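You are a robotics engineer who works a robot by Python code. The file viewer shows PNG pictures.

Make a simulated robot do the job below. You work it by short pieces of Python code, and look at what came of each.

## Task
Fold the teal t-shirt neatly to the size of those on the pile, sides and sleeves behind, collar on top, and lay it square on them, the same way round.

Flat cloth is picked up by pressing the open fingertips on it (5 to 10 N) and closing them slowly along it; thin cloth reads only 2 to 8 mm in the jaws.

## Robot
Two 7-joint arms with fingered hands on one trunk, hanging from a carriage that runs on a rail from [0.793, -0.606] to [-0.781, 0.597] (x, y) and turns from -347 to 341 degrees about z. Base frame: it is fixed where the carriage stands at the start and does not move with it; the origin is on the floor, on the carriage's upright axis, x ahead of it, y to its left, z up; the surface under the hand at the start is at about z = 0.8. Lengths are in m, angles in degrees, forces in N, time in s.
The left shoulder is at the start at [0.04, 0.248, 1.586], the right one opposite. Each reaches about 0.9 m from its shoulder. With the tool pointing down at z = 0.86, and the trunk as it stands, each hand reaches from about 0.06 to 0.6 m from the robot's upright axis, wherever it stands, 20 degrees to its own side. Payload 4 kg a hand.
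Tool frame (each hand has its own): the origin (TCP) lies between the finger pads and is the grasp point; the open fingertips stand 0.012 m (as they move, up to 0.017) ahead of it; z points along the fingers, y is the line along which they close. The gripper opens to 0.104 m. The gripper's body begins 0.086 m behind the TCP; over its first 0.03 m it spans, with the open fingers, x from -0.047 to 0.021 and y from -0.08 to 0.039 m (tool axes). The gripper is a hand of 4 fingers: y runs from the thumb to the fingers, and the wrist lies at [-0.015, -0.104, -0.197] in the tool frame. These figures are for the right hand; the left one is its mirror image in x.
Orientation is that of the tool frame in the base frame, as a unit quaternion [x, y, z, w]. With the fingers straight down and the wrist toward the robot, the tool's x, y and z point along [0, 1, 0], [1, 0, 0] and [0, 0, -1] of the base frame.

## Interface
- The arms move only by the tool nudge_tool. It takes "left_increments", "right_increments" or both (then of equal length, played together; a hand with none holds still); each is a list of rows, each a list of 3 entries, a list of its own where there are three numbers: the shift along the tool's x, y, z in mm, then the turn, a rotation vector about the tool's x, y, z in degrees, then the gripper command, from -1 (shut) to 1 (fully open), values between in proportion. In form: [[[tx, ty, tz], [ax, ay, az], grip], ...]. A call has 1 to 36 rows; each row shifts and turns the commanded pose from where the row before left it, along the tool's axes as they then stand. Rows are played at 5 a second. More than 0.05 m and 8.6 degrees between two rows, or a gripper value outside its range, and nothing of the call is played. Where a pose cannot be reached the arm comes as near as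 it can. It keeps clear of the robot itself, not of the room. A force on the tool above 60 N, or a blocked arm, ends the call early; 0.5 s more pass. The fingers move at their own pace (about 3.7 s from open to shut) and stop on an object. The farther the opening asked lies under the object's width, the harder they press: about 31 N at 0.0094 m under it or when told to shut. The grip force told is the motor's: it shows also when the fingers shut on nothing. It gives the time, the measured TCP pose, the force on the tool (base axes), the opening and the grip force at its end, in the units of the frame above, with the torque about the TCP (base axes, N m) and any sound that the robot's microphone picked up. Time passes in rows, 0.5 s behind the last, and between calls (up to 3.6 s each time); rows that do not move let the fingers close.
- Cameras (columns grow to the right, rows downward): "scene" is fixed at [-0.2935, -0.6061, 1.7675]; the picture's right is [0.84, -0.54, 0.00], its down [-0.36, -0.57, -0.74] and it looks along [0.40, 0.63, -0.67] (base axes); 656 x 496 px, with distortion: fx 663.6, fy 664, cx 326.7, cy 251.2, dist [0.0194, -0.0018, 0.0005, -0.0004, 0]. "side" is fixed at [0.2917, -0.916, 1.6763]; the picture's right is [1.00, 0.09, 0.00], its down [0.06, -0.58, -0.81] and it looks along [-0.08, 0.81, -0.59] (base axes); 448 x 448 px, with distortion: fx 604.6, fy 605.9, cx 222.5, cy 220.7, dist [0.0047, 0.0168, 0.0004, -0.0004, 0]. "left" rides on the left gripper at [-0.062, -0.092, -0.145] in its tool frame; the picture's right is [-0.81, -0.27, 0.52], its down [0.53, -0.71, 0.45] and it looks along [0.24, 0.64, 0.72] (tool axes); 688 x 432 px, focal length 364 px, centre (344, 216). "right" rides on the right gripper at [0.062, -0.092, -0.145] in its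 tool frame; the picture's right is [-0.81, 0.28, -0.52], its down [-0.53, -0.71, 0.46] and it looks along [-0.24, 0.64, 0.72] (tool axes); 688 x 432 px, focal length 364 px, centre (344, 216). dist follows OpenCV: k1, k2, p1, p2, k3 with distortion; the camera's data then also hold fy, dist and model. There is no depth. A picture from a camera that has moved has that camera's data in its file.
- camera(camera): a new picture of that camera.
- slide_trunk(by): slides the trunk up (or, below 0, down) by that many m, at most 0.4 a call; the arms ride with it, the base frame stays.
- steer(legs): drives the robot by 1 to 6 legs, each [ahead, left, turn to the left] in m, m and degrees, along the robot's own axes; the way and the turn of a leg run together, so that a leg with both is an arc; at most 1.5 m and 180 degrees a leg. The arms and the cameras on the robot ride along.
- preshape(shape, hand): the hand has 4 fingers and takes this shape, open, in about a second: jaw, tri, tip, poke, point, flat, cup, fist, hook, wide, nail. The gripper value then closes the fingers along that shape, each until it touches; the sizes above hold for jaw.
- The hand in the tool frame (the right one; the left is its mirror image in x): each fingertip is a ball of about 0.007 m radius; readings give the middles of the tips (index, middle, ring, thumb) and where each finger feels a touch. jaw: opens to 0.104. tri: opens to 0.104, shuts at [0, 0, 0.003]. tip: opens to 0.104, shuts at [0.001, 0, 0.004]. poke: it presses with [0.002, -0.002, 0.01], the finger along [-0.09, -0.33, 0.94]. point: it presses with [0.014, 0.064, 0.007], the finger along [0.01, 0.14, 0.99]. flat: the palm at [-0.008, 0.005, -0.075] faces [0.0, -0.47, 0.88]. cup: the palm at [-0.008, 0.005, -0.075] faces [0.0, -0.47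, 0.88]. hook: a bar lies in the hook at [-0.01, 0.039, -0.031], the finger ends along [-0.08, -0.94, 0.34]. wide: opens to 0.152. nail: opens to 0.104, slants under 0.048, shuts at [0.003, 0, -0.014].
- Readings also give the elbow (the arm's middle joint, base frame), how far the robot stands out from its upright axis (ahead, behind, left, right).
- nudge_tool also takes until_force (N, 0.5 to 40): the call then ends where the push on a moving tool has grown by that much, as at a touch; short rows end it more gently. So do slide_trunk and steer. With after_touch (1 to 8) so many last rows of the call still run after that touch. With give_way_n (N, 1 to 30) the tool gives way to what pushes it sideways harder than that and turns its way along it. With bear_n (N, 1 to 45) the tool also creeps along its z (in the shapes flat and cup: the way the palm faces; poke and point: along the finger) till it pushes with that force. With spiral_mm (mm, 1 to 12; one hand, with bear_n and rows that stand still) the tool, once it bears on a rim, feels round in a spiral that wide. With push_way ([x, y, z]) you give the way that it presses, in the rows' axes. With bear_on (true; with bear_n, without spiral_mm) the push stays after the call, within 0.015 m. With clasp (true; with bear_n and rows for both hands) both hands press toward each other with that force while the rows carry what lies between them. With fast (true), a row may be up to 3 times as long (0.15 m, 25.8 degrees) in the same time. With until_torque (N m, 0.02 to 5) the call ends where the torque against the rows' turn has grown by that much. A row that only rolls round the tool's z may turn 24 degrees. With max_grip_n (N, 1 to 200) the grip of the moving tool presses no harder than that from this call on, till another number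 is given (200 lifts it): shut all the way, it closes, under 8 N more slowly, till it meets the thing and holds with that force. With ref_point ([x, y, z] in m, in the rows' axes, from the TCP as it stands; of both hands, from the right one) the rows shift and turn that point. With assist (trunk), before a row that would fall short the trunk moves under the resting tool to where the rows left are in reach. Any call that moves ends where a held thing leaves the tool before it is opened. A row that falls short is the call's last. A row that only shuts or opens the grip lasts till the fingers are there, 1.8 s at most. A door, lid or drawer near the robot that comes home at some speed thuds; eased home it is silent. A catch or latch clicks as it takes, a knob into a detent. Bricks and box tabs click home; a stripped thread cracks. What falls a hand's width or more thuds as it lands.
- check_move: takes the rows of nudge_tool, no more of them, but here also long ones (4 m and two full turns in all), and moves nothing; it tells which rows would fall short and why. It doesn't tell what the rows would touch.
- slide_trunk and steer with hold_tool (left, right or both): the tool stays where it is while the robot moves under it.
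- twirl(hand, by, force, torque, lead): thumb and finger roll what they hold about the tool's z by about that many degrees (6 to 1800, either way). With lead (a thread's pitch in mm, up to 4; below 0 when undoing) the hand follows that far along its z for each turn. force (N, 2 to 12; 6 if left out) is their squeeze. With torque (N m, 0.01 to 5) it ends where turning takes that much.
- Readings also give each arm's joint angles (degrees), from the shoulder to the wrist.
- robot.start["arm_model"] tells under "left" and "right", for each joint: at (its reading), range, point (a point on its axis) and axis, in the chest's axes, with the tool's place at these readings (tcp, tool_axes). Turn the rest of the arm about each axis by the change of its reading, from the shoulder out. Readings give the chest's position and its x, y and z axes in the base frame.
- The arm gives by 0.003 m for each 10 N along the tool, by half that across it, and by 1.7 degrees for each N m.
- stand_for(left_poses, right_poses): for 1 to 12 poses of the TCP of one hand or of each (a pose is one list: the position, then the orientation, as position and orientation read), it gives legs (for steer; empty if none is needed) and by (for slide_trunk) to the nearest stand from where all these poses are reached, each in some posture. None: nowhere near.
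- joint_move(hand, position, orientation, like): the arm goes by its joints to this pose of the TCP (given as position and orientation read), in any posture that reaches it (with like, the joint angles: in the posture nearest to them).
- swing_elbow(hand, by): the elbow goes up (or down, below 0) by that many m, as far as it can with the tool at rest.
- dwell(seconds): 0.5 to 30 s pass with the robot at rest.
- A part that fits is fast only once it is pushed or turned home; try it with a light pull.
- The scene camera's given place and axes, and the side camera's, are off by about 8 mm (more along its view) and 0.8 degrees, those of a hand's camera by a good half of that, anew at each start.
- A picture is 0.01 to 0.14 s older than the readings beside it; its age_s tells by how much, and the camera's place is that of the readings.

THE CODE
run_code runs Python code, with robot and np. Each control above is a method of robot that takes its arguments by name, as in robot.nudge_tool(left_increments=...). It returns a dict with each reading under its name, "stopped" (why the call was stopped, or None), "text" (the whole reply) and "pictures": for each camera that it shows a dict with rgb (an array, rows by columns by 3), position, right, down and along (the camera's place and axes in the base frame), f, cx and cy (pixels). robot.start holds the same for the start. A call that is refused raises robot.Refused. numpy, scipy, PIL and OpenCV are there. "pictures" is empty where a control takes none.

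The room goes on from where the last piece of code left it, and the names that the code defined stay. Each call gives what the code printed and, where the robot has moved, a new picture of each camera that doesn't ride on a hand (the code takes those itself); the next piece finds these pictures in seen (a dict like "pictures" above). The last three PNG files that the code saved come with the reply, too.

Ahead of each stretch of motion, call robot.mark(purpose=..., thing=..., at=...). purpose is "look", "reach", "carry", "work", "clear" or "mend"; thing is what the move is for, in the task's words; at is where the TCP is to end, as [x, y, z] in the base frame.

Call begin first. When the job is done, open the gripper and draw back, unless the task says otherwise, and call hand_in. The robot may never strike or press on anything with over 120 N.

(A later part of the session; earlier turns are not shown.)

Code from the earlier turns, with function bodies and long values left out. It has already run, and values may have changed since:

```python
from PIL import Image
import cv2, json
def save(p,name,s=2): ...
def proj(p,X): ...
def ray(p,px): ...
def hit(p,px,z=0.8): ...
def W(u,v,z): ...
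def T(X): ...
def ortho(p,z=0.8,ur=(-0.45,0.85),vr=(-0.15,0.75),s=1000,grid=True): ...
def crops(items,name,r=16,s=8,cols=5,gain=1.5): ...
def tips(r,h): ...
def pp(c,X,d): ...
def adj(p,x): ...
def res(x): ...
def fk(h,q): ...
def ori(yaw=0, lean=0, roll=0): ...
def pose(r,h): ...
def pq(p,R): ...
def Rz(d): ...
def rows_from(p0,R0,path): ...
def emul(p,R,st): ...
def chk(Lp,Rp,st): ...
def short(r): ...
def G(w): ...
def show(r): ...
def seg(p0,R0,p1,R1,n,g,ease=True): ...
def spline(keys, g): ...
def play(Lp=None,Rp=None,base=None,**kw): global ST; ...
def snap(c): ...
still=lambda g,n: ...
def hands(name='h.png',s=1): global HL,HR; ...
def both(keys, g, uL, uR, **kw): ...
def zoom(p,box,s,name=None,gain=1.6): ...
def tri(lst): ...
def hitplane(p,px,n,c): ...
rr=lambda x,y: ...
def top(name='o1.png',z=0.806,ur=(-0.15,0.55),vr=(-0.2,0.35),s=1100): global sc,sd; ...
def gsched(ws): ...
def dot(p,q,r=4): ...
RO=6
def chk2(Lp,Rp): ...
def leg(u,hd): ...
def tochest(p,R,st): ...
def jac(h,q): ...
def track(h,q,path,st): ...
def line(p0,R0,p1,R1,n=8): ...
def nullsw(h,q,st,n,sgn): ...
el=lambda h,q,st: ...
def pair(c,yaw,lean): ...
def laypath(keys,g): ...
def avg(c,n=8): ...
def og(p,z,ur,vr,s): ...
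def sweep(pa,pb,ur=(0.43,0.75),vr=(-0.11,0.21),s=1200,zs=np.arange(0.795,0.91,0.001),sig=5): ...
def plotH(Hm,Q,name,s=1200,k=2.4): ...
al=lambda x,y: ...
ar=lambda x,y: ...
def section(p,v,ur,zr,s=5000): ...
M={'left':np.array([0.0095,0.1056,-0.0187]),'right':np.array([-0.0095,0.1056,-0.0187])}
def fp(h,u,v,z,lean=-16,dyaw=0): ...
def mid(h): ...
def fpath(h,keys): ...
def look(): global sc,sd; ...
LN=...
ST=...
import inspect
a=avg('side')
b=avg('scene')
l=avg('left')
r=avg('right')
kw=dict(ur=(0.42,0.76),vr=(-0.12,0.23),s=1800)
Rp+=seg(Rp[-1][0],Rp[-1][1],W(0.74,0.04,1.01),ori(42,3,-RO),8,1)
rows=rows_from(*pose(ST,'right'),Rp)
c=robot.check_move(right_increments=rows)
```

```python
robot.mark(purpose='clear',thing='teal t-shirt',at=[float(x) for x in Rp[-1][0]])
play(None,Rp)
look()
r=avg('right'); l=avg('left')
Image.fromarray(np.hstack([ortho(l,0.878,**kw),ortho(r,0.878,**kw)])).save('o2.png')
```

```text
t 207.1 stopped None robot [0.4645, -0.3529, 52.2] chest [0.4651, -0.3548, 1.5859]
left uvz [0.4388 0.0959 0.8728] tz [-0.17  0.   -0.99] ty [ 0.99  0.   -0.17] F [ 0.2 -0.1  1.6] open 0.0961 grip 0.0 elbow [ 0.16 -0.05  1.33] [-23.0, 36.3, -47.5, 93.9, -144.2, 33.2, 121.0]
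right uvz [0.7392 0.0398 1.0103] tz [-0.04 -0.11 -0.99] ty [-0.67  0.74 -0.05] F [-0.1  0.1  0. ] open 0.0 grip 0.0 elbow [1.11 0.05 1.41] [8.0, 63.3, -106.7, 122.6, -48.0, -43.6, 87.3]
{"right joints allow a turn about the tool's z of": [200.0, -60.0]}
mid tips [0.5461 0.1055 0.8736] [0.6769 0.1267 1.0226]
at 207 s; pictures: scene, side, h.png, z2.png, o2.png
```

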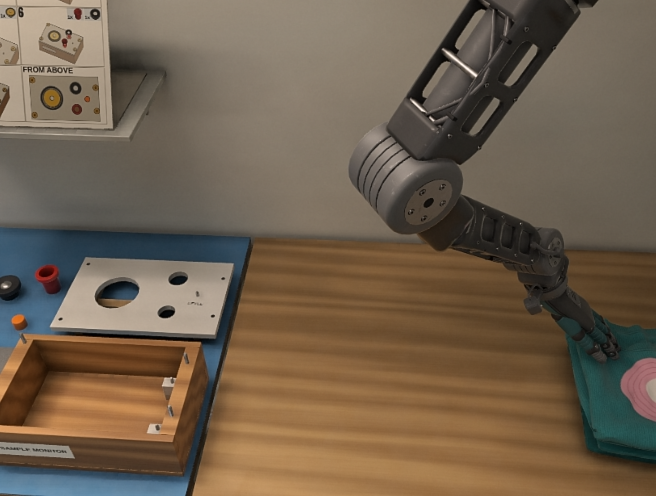

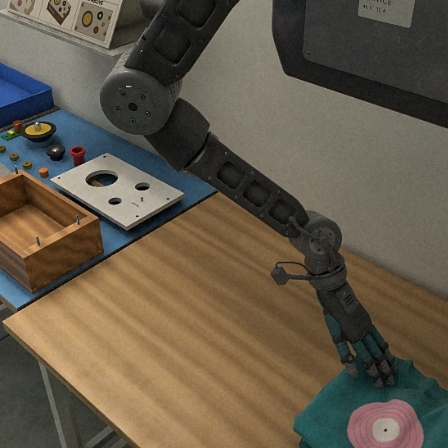

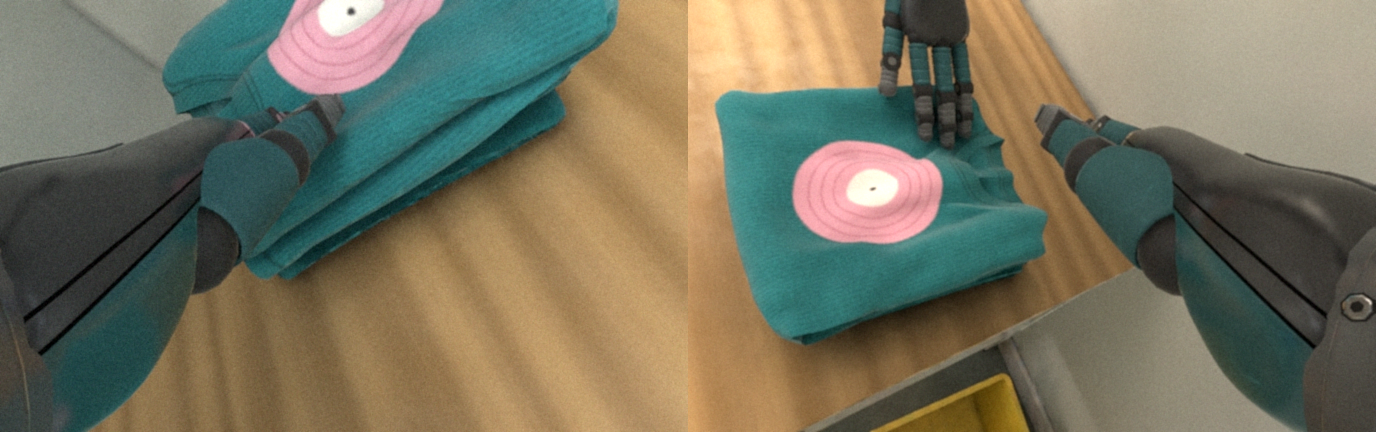

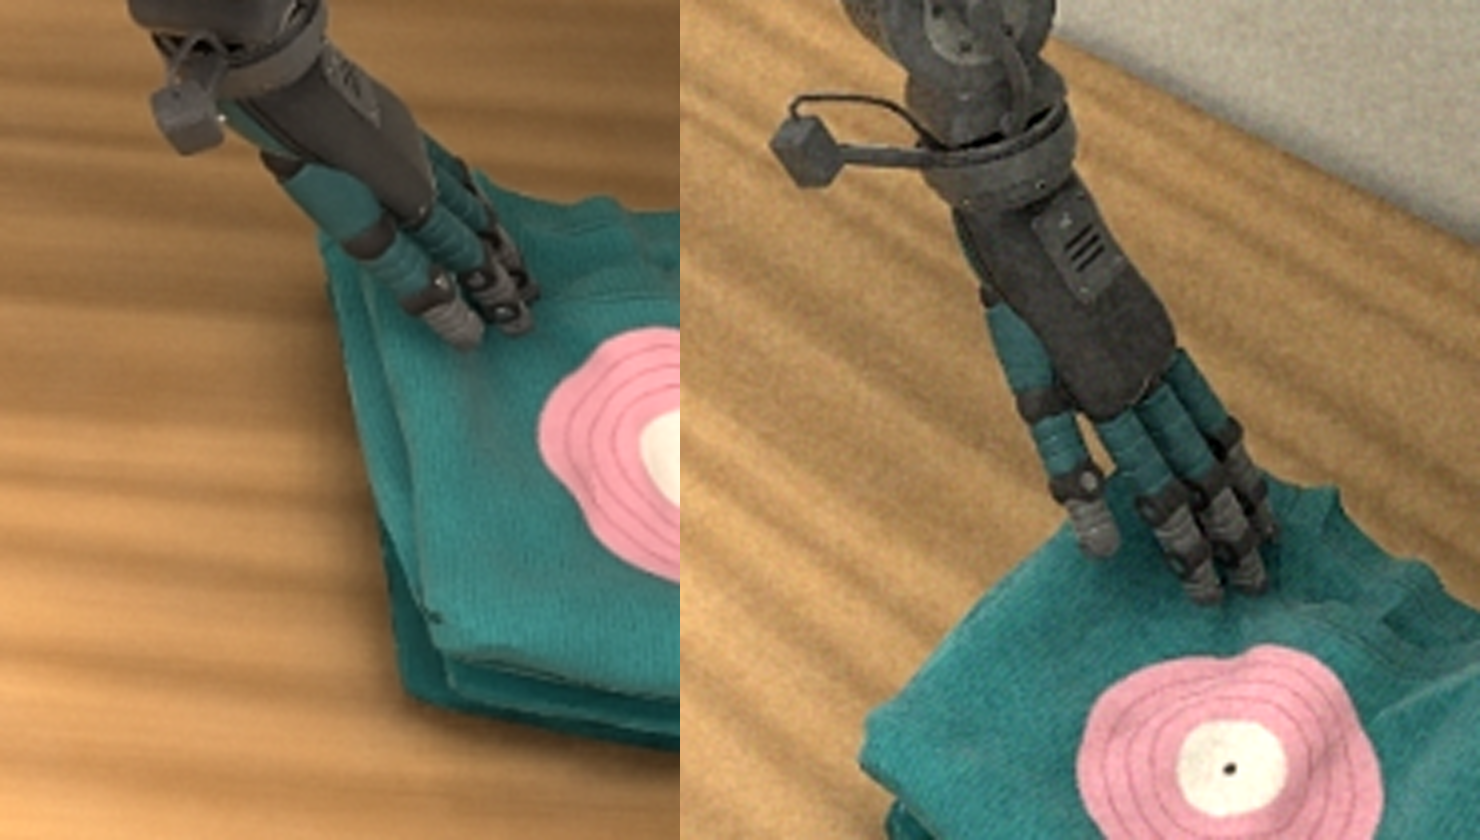

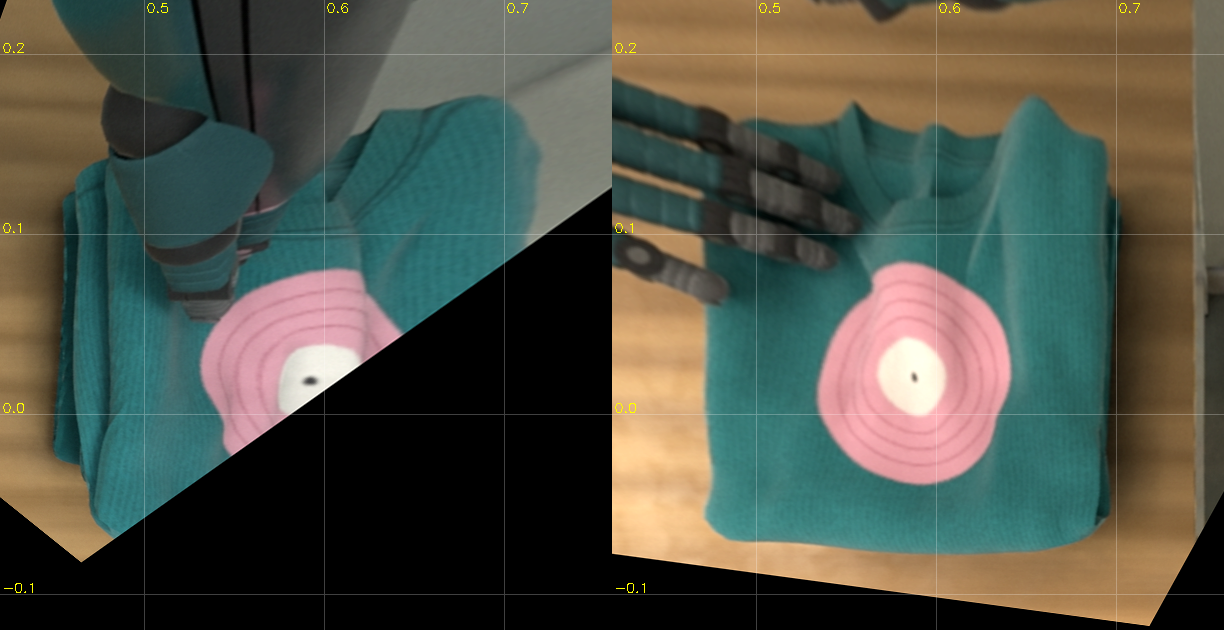

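```python
print(T(np.array(l['position'])),T(np.array(r['position'])))
A=np.clip(cv2.resize(l['rgb'][0:160,140:380],None,fx=3.2,fy=3.2,interpolation=cv2.INTER_CUBIC)*1.7,0,255).astype(np.uint8)
Bq=np.clip(cv2.resize(r['rgb'][130:290,150:390],None,fx=3.2,fy=3.2,interpolation=cv2.INTER_CUBIC)*1.7,0,255).astype(np.uint8)
Image.fromarray(np.hstack([A,Bq])).save('o3.png')
Image.fromarray(np.clip(cv2.resize(r['rgb'][60:380,0:400],None,fx=3,fy=3,interpolation=cv2.INTER_CUBIC)*1.6,0,255).astype(np.uint8)).save('o1.png')
```

```text
[0.376  0.0338 1.0269] [ 0.7589 -0.0547  1.168 ]
at 207 s; pictures: o3.png, o1.png
```

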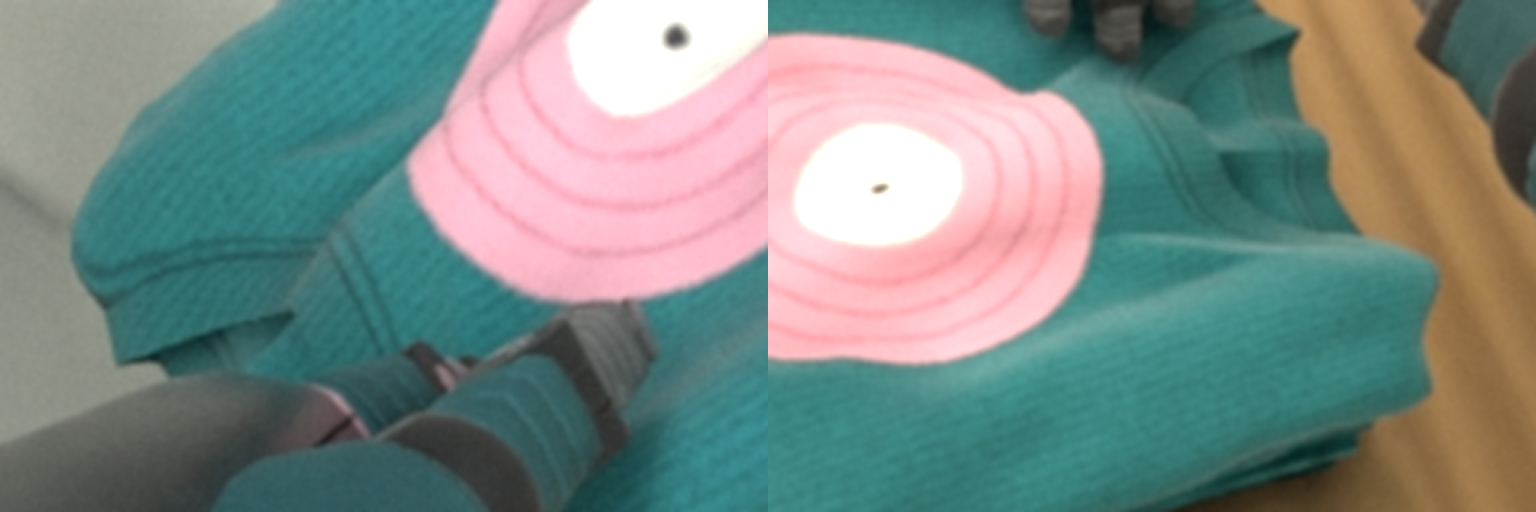

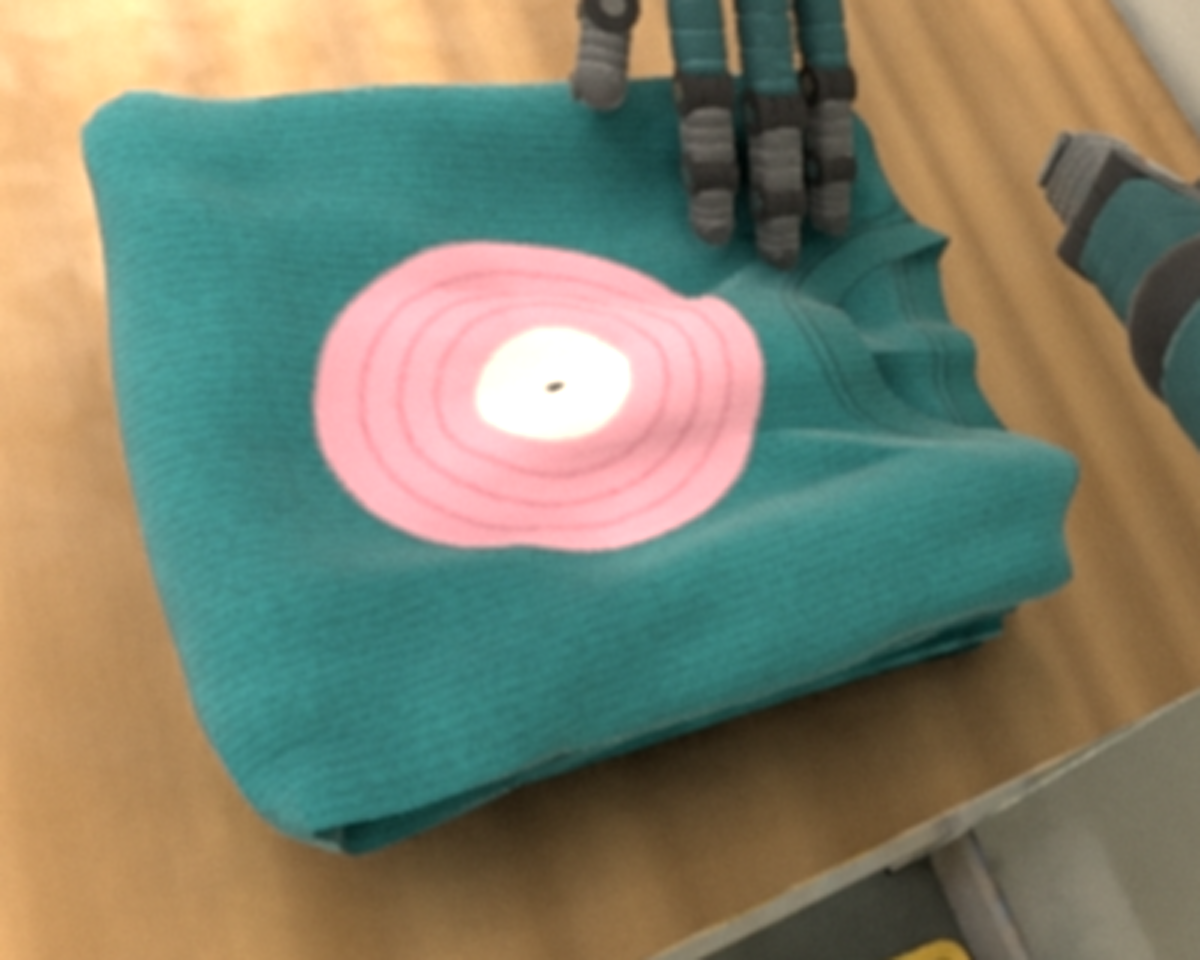

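```python
Lq=lambda x,y:np.array([140+x/3.2,y/3.2]); Rq=lambda x,y:np.array([150+(x-768)/3.2,130+y/3.2])
print('dot',tri([(l,Lq(676,37)),(r,Rq(880,188))]))
print('shoulder peak',tri([(l,Lq(80,270)),(r,Rq(1438,275))]))
print('collar end',tri([(l,Lq(118,360)),(r,Rq(1362,238))]))
print('print top',tri([(l,Lq(425,200)),(r,Rq(1098,130))]))
```

```text
dot (array([0.5891, 0.0195, 0.8798]), [array([-1.3,  0.6]), array([-1.1,  0.1])])
shoulder peak (array([0.6607, 0.1679, 0.8868]), [array([-1.4,  0.1]), array([-0.9,  0.5])])
collar end (array([0.6346, 0.1646, 0.8743]), [array([ 6.6, -1.1]), array([ 4. , -2.5])])
print top (array([0.5885, 0.0786, 0.8887]), [array([-4. ,  1.1]), array([-2.7,  0.9])])
at 207 s; pictures: none, as the robot has not moved
```

```python
robot.mark(purpose='mend',thing='teal t-shirt',at=[float(x) for x in fp('left',0.537,0.105,0.872,LN)[0]])
play(fpath('left',[(1,0.5455,0.105,0.872,LN),(6,0.537,0.105,0.872,LN)]),None)
look()
r0=r; r=avg('right'); l=avg('left')
Image.fromarray(np.hstack([ortho(l,0.878,**kw),ortho(r,0.878,**kw)])).save('o2.png')
Image.fromarray(np.hstack([zoom(r0,(0,60,400,380),1.9),zoom(r,(0,60,400,380),1.9)])).save('o1.png')
```

```text
t 208.7 stopped None robot [0.4645, -0.3529, 52.2] chest [0.4652, -0.3548, 1.5859]
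left uvz [0.4314 0.095  0.8729] tz [-0.18  0.   -0.98] ty [ 0.98 -0.   -0.18] F [1.4 0.2 2.4] open 0.0961 grip 0.1 elbow [ 0.16 -0.04  1.33] [-22.5, 37.7, -48.4, 94.1, -144.2, 32.6, 122.1]
right uvz [0.7395 0.0398 1.0102] tz [-0.04 -0.11 -0.99] ty [-0.67  0.74 -0.05] F [ 0.   0.1 -0.1] open 0.0 grip 0.1 elbow [1.11 0.05 1.41] [8.0, 63.3, -106.7, 122.6, -48.0, -43.5, 87.2]
{"left joints allow a turn about the tool's z of": [240.0, -60.0]}
mid tips [0.5386 0.1044 0.8728] [0.6769 0.1266 1.0225]
at 209 s; pictures: scene, side, z2.png, o2.png, o1.png
```

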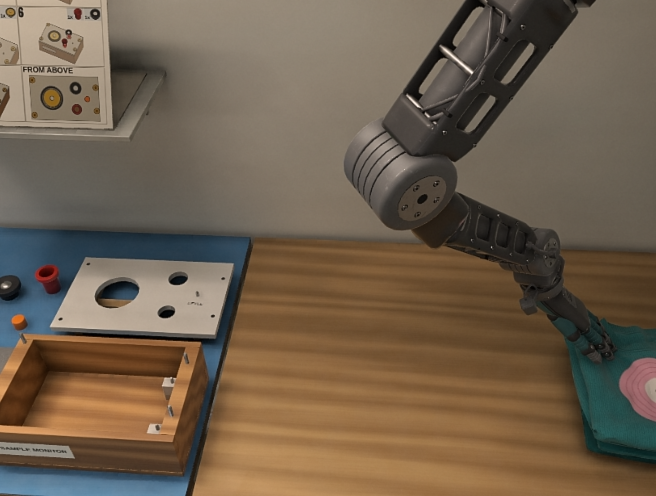

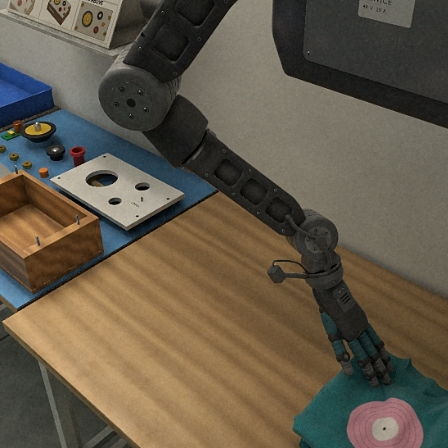

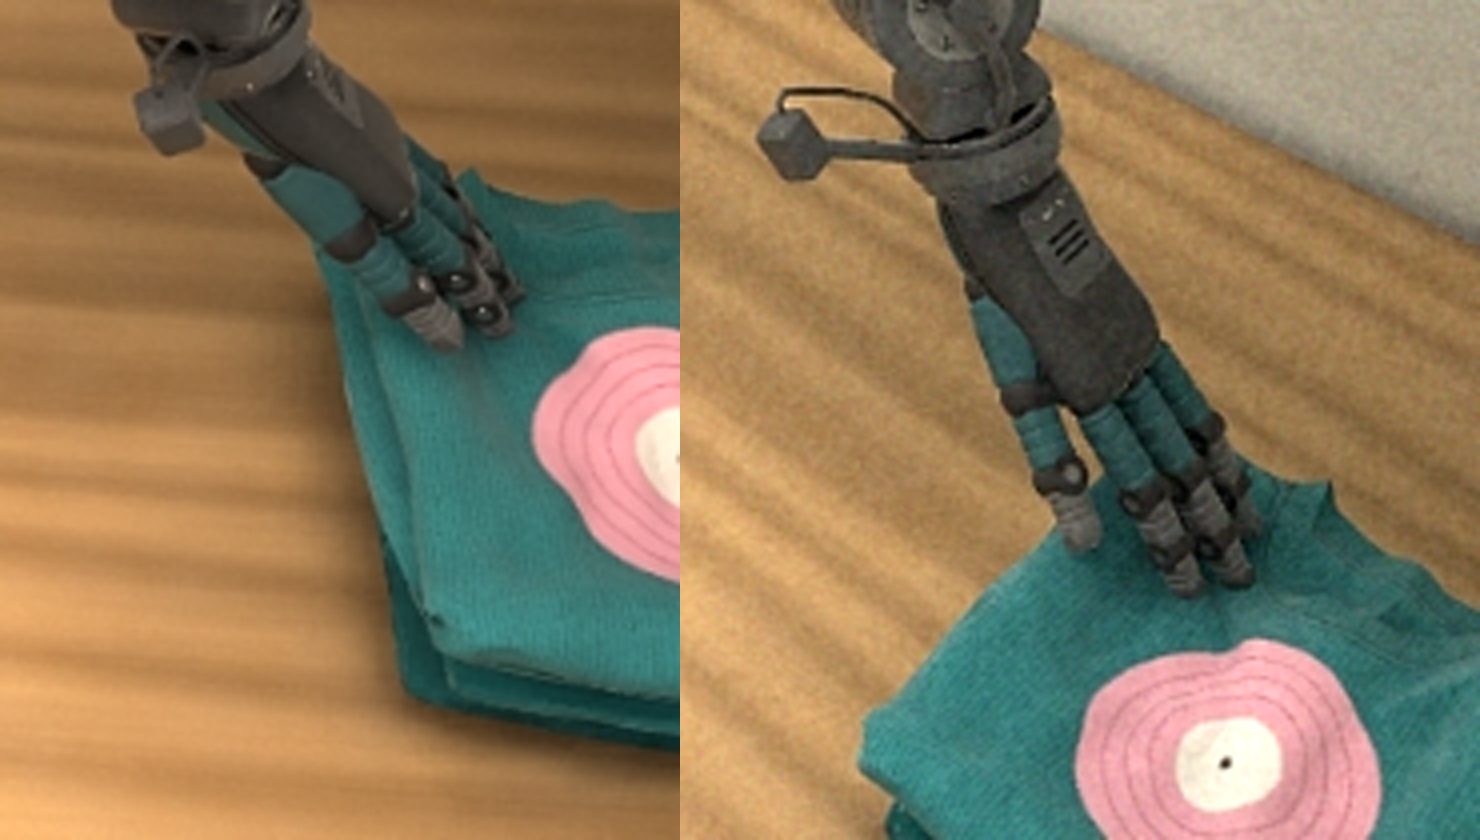

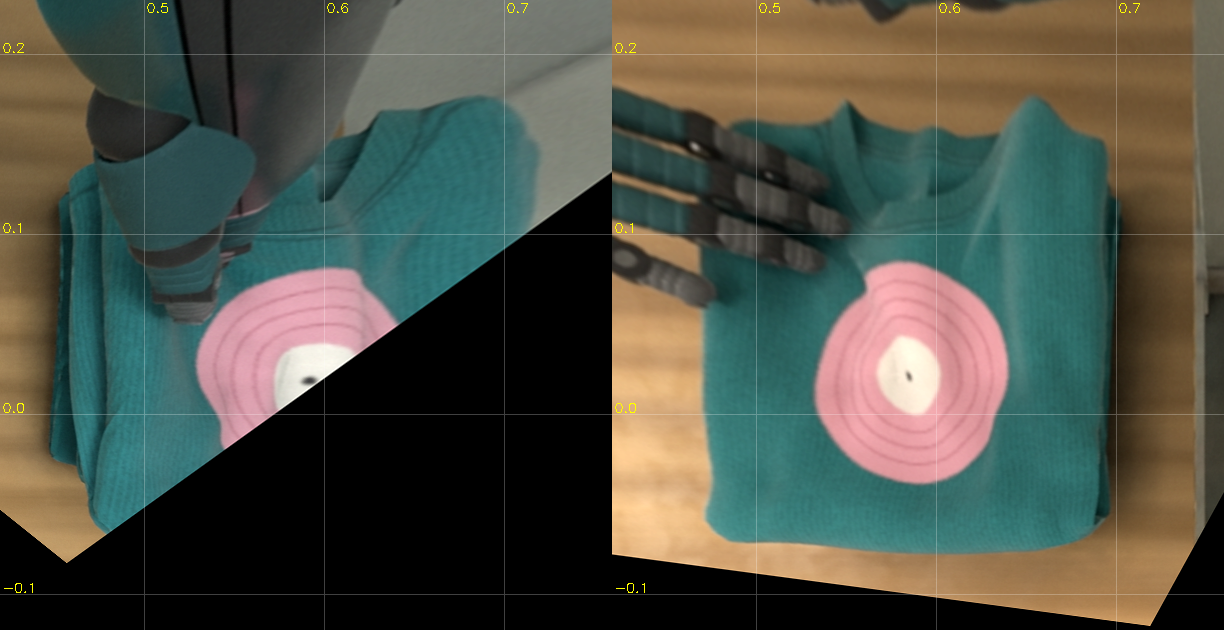

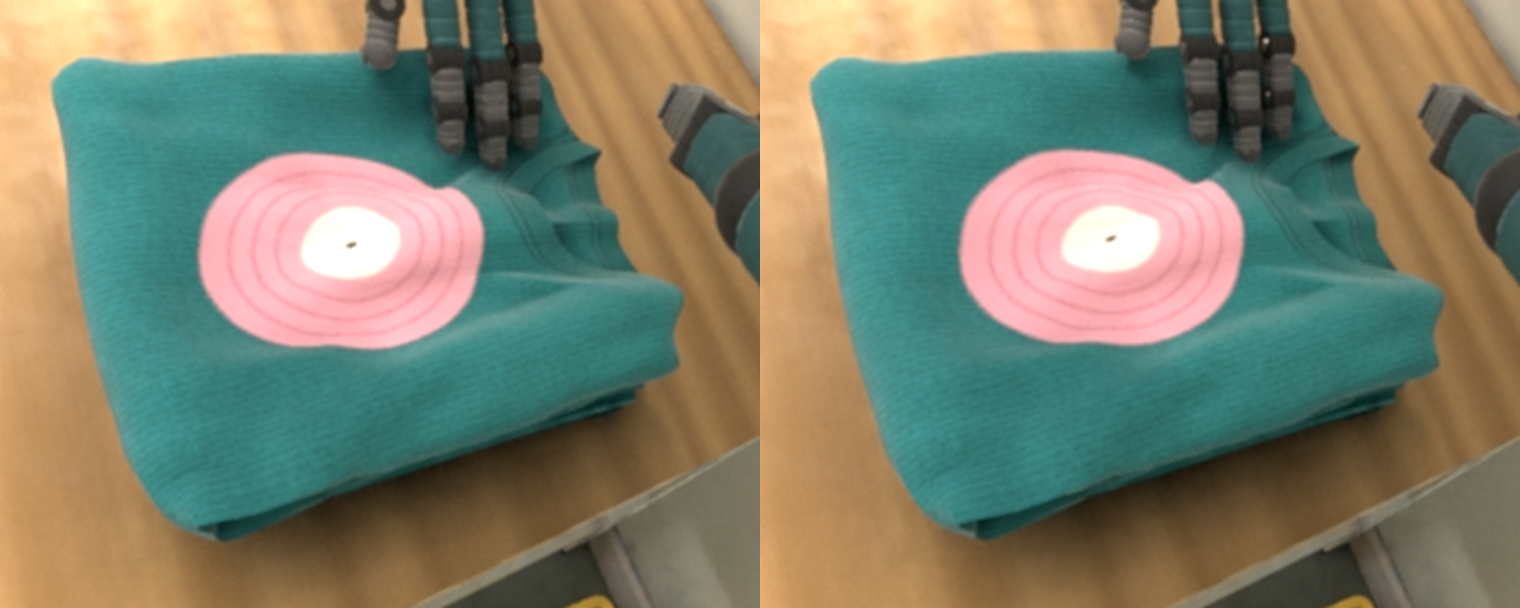

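```python
p0,R0=pose(ST,'left')
Lp=spline([(0,p0,R0),(4,p0+np.array([0,0,0.04]),R0),(9,W(0.385,0.10,0.955),ori(-82,2,0)),(15,W(0.38,0.08,1.01),ori(-55,0,0))],1)
c=robot.check_move(left_increments=rows_from(p0,R0,Lp)); print(c['text'][:300])
if 'every row is in reach' in c['text']:
    robot.mark(purpose='clear',thing='teal t-shirt',at=[float(x) for x in Lp[-1][0]])
    play(Lp,None)
    hands()
    r=avg('right'); l=avg('left')
    Image.fromarray(np.hstack([ortho(l,0.875,**kw),ortho(r,0.875,**kw)])).save('o2.png')
```

```text
every row is in reach
left fingertips at the last pose, as now bent (base frame): [[0.445, -0.182, 1.033], [0.457, -0.16, 1.029], [0.448, -0.138, 1.033], [0.405, -0.209, 1.056]]
t 212.2 stopped None robot [0.4645, -0.3529, 52.2] chest [0.465, -0.3547, 1.5859]
left uvz [0.3789 0.0806 1.0095] tz [-0.01  0.   -1.  ] ty [ 0.82  0.58 -0.  ] F [-0.2  0.4 -0.4] open 0.0961 grip 0.2 elbow [ 0.12 -0.16  1.45] [-63.7, 42.6, -13.8, 122.0, -146.1, 17.2, 141.4]
right uvz [0.7391 0.04   1.01  ] tz [-0.04 -0.11 -0.99] ty [-0.67  0.74 -0.05] F [ 0.   0.3 -0.1] open 0.0 grip 0.1 elbow [1.11 0.05 1.41] [8.1, 63.3, -106.7, 122.6, -48.0, -43.5, 87.2]
{"left joints allow a turn about the tool's z of": [250.0, -10.0]}
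at 212 s; pictures: scene, side, h.png, o2.png
```

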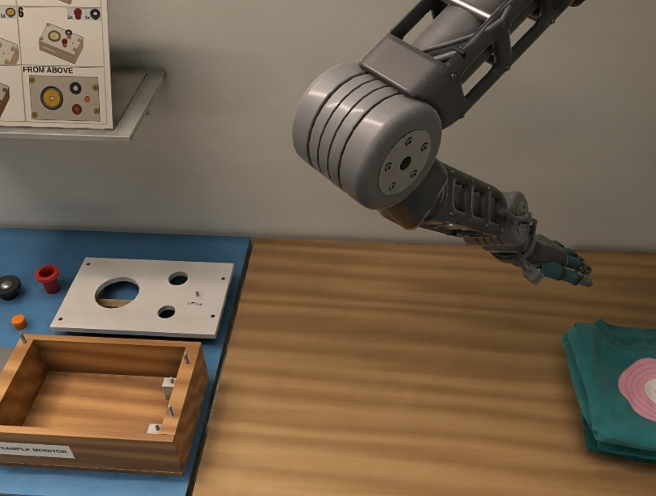

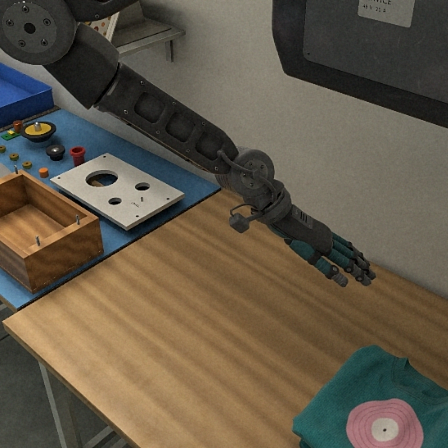

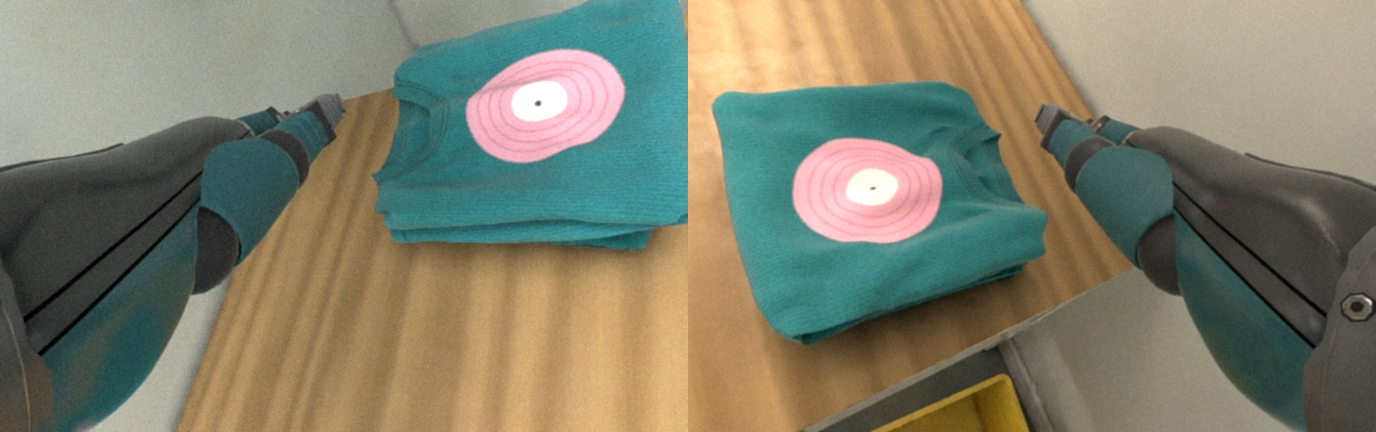

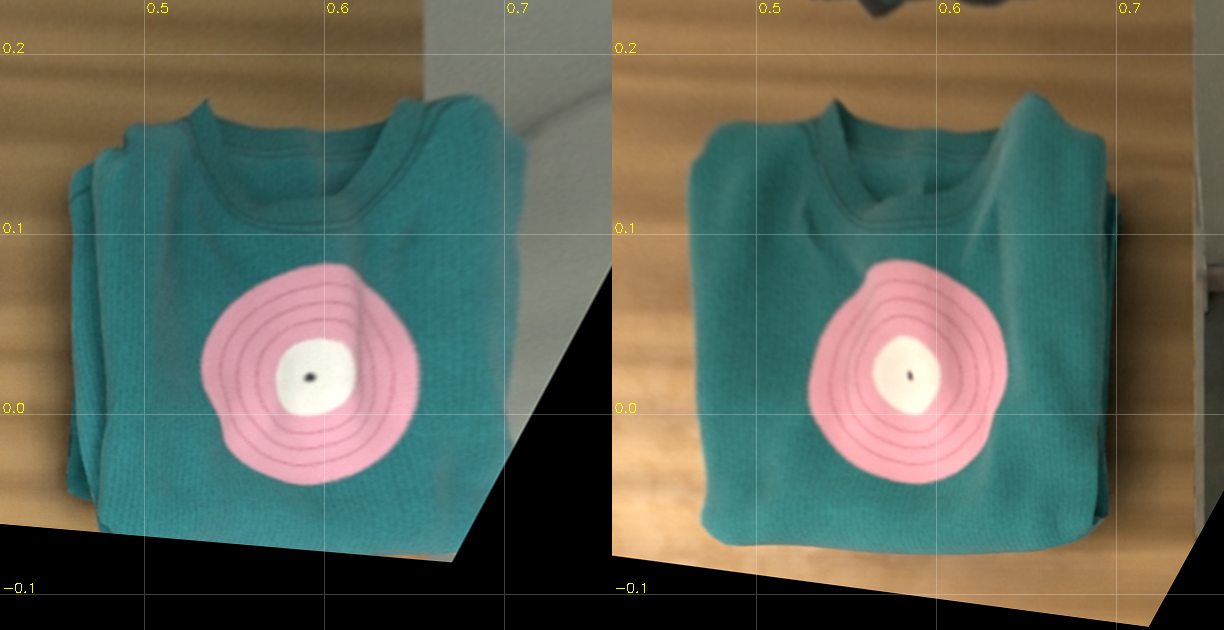

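```python
print(T(np.array(l['position'])),T(np.array(r['position'])))
a=avg('side');b=avg('scene')
kw2=dict(ur=(0.44,0.72),vr=(-0.11,0.21),s=2400)
Image.fromarray(np.hstack([ortho(l,0.862,**kw2),ortho(r,0.868,**kw2)])).save('o2.png')
Image.fromarray(np.hstack([zoom(l,(350,0,688,280),2.4,gain=1.5)[:672],zoom(r,(0,70,380,350),2.4,gain=1.5)[:672]])).save('o1.png')
Image.fromarray(np.hstack([zoom(b,(536,300,656,480),5),zoom(a,(268,268,448,448),5)])).save('o3.png')
```

```text
[ 0.3438 -0.0208  1.1504] [ 0.7589 -0.0544  1.1677]
at 212 s; pictures: o2.png, o1.png, o3.png
```

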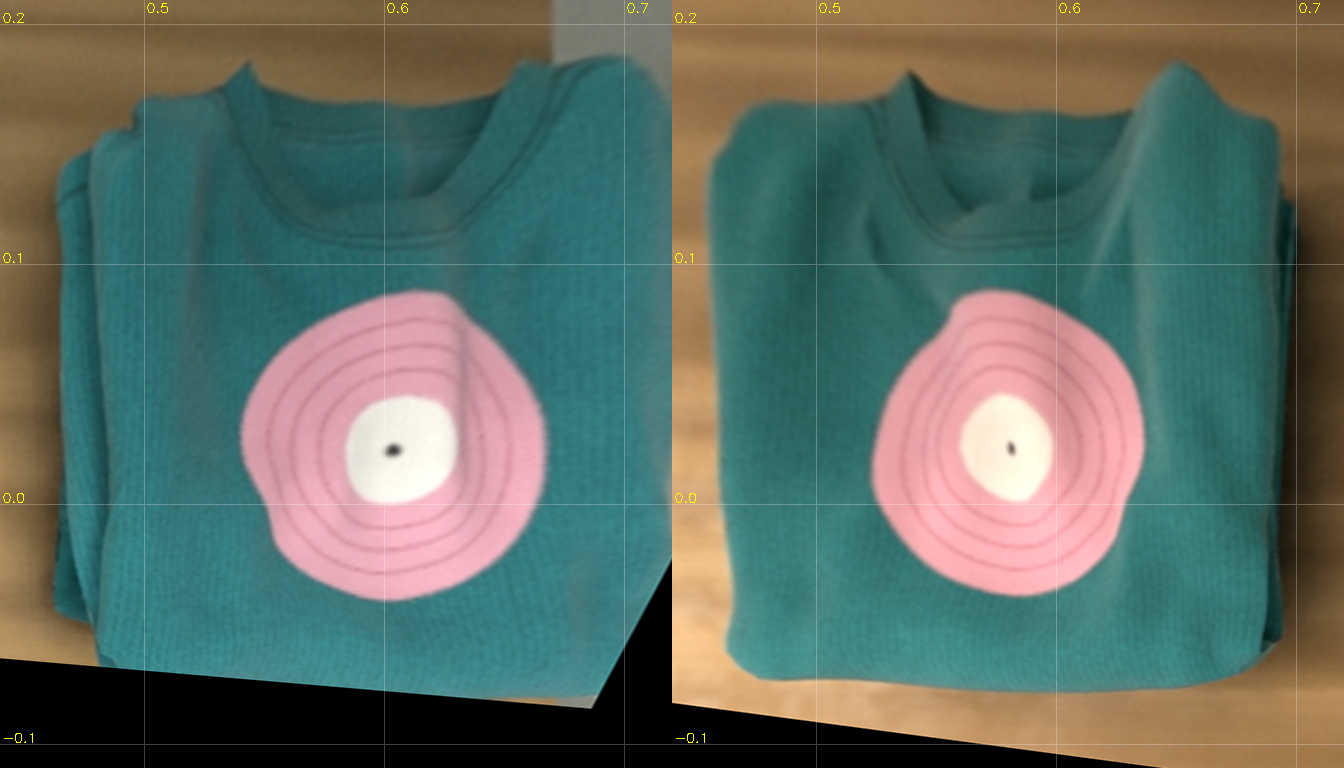

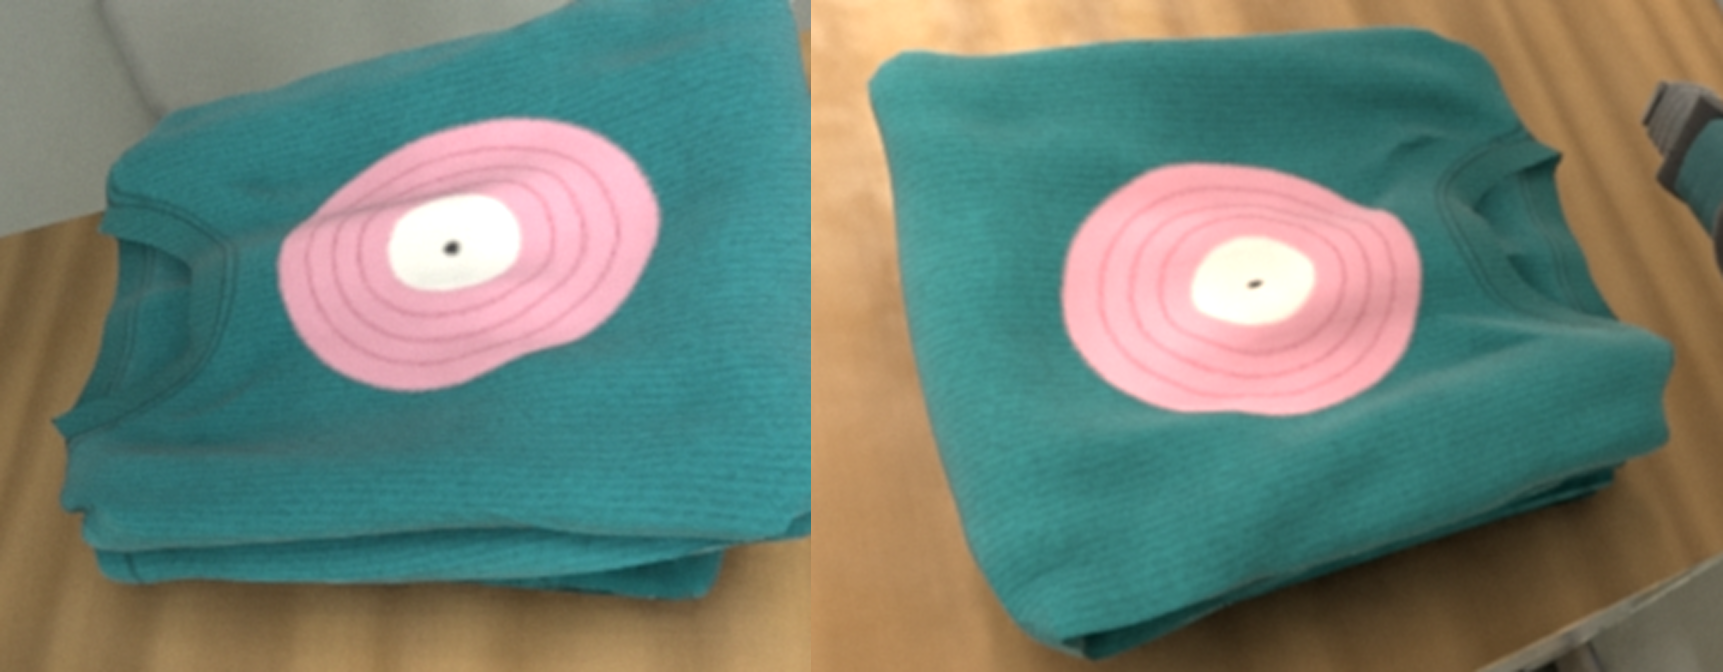

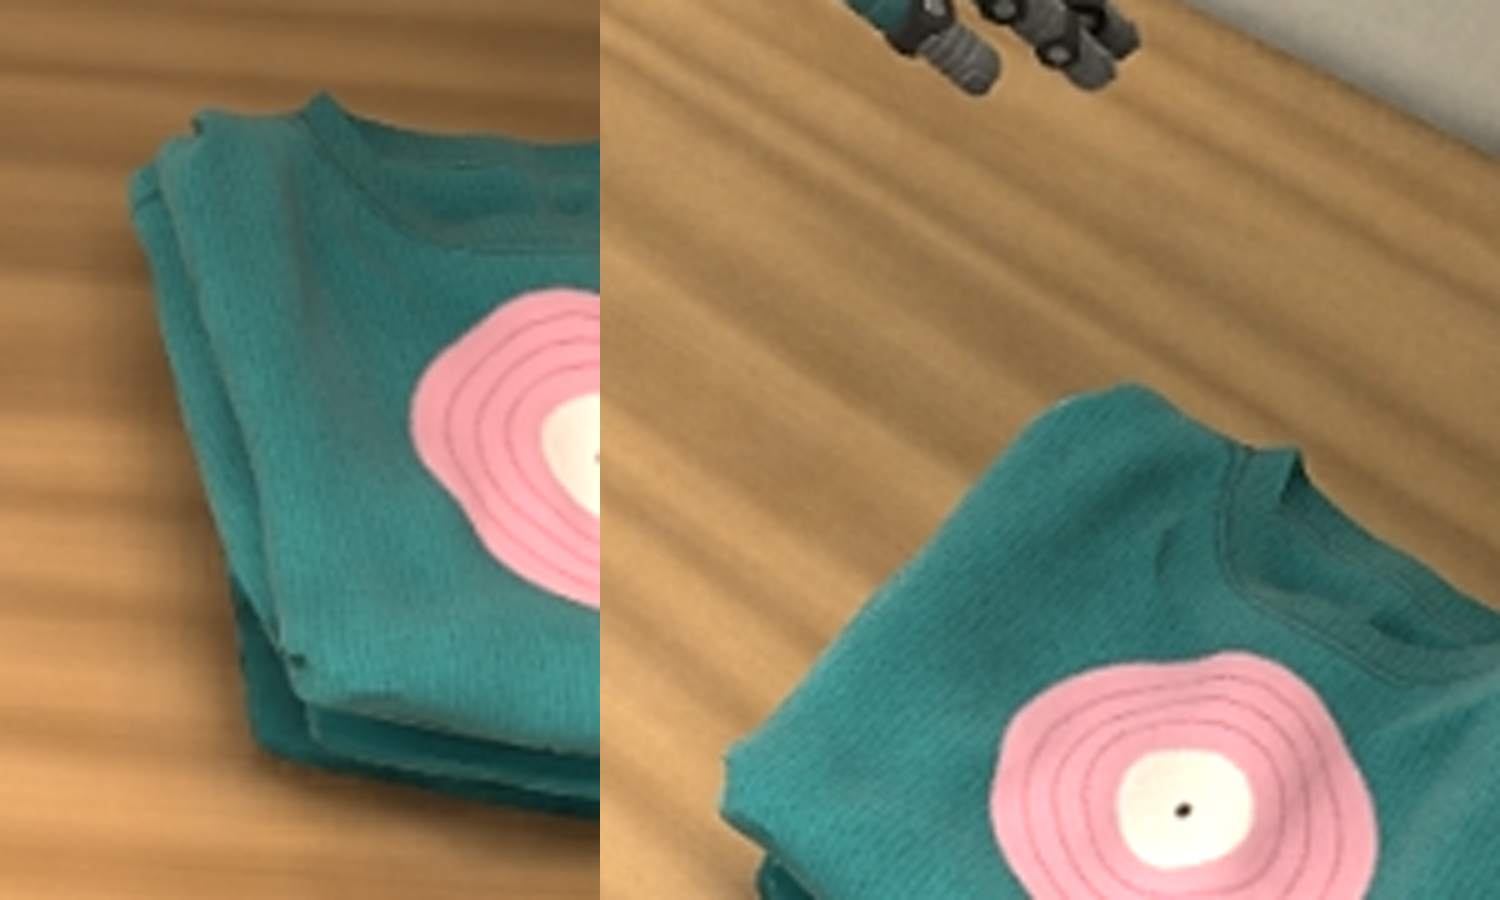

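```python
Image.fromarray(np.hstack([zoom(l,(360,160,460,260),8,gain=1.7),zoom(b,(550,310,610,390),10,gain=1.9)])).save('o1.png')
print(dot(l) if 'dot' in globals() else '')
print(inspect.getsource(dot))
```

```text
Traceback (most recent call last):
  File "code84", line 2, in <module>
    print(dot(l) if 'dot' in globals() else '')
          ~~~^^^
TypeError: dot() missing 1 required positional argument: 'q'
at 212 s; pictures: o1.png
```

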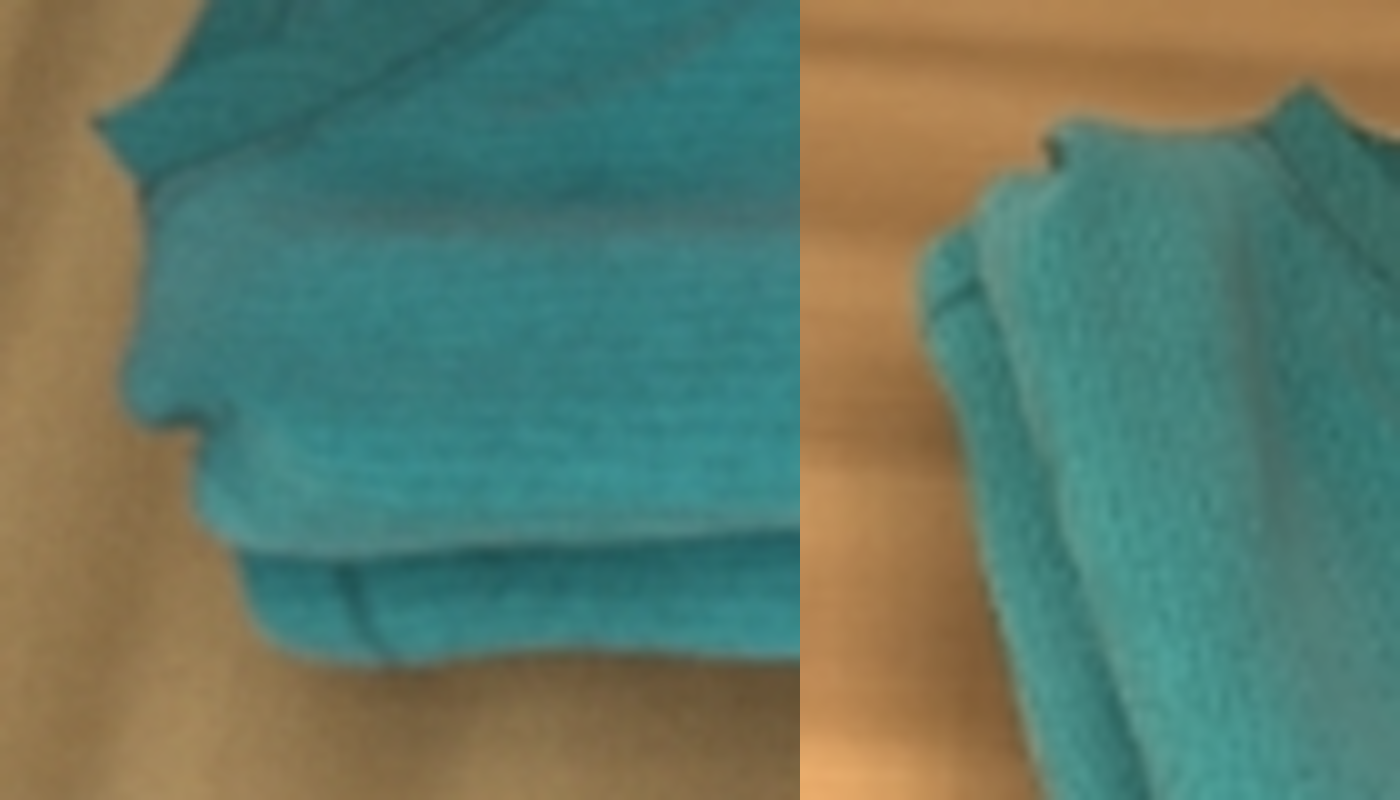

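```python
Lq=lambda x,y:np.array([360+x/8-0.44,160+y/8-0.44]); Bq=lambda x,y:np.array([550+(x-800)/10-0.45,310+y/10-0.45])
print('collar tip',tri([(l,Lq(92,122)),(b,Bq(1308,82))]))
print('shoulder notch',tri([(l,Lq(165,425)),(b,Bq(1048,150))]))
print('hem seam end',tri([(l,Lq(400,662)),(b,Bq(928,328))]))
print('hem seam mid',tri([(l,Lq(362,620)),(b,Bq(945,305))]))
print('collar tip L/R',tri([(l,Lq(92,122)),(r,np.array([(1562-811)/2.4,70+155/2.4]))]))
print(M)
for ln in (10,20):
    p,R=fp('left',0.44,0.095,0.862,ln); print(ln,T(p))
```

```text
collar tip (array([0.5367, 0.1775, 0.8707]), [array([0.4, 0.4]), array([ 0.2, -0.3])])
shoulder notch (array([0.485 , 0.1495, 0.8802]), [array([0.4, 1. ]), array([ 0.5, -0.4])])
hem seam end (array([0.4642, 0.1243, 0.8599]), [array([0. , 0.3]), array([ 0.2, -0.1])])
hem seam mid (array([0.4684, 0.1295, 0.8607]), [array([0.2, 1. ]), array([ 0.5, -0.2])])
collar tip L/R (array([0.5398, 0.1808, 0.8672]), [array([-0.2, -0.1]), array([-0.2,  0.1])])
{'left': array([ 0.0095,  0.1056, -0.0187]), 'right': array([-0.0095,  0.1056, -0.0187])}
10 [0.3328 0.0855 0.8619]
20 [0.3344 0.0855 0.8805]
at 212 s; pictures: none, as the robot has not moved
```

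```python
print([ln for ln in ST['text'].split('\n') if 'tip' in ln][:3])
LN=15
Lp=fpath('left',[(7,0.435,0.105,0.93,12,12),(12,0.437,0.095,0.872,LN,0),(15,0.448,0.095,0.8615,LN,0)])
Lq2=[(*fp('left',u,0.095,z,LN),1) for u,z in [(0.454,0.8615),(0.460,0.8618),(0.466,0.8625),(0.472,0.8635),(0.478,0.8645),(0.484,0.865),(0.489,0.865),(0.493,0.865),(0.495,0.865)]]
c=robot.check_move(left_increments=rows_from(*pose(ST,'left'),Lp+Lq2)); print(c['text'][:400])
print(np.round([T(p+R@M['left']) for p,R,g in Lp],3))
```

```text
['left_fingertips: [[-0.013, 0.0962, -0.0241], [0.0094, 0.1058, -0.0193], [0.0316, 0.097, -0.0242], [-0.0389, 0.0568, -0.0473]]', 'right_fingertips: [[0.0125, 0.0955, -0.0239], [-0.011, 0.1072, -0.0195], [-0.0334, 0.0978, -0.0232], [0.0399, 0.0567, -0.0468]]']
every row is in reach
left fingertips at the last pose, as now bent (base frame): [[0.431, -0.238, 0.872], [0.451, -0.225, 0.864], [0.459, -0.203, 0.871], [0.389, -0.241, 0.904]]
[[0.454 0.142 1.014]
 [0.449 0.134 1.   ]
 [0.444 0.127 0.986]
 [0.44  0.121 0.972]
 [0.437 0.115 0.958]
 [0.436 0.109 0.944]
 [0.435 0.105 0.93 ]
 [0.435 0.103 0.917]
 [0.435 0.101 0.904]
 [0.435 0.1   0.891]
 [0.436 0.098 0.88 ]
 [0.437 0.095 0.872]
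 [0.439 0.096 0.867]
 [0.443 0.096 0.863]
 [0.448 0.095 0.862]]
at 212 s; pictures: scene, side
```

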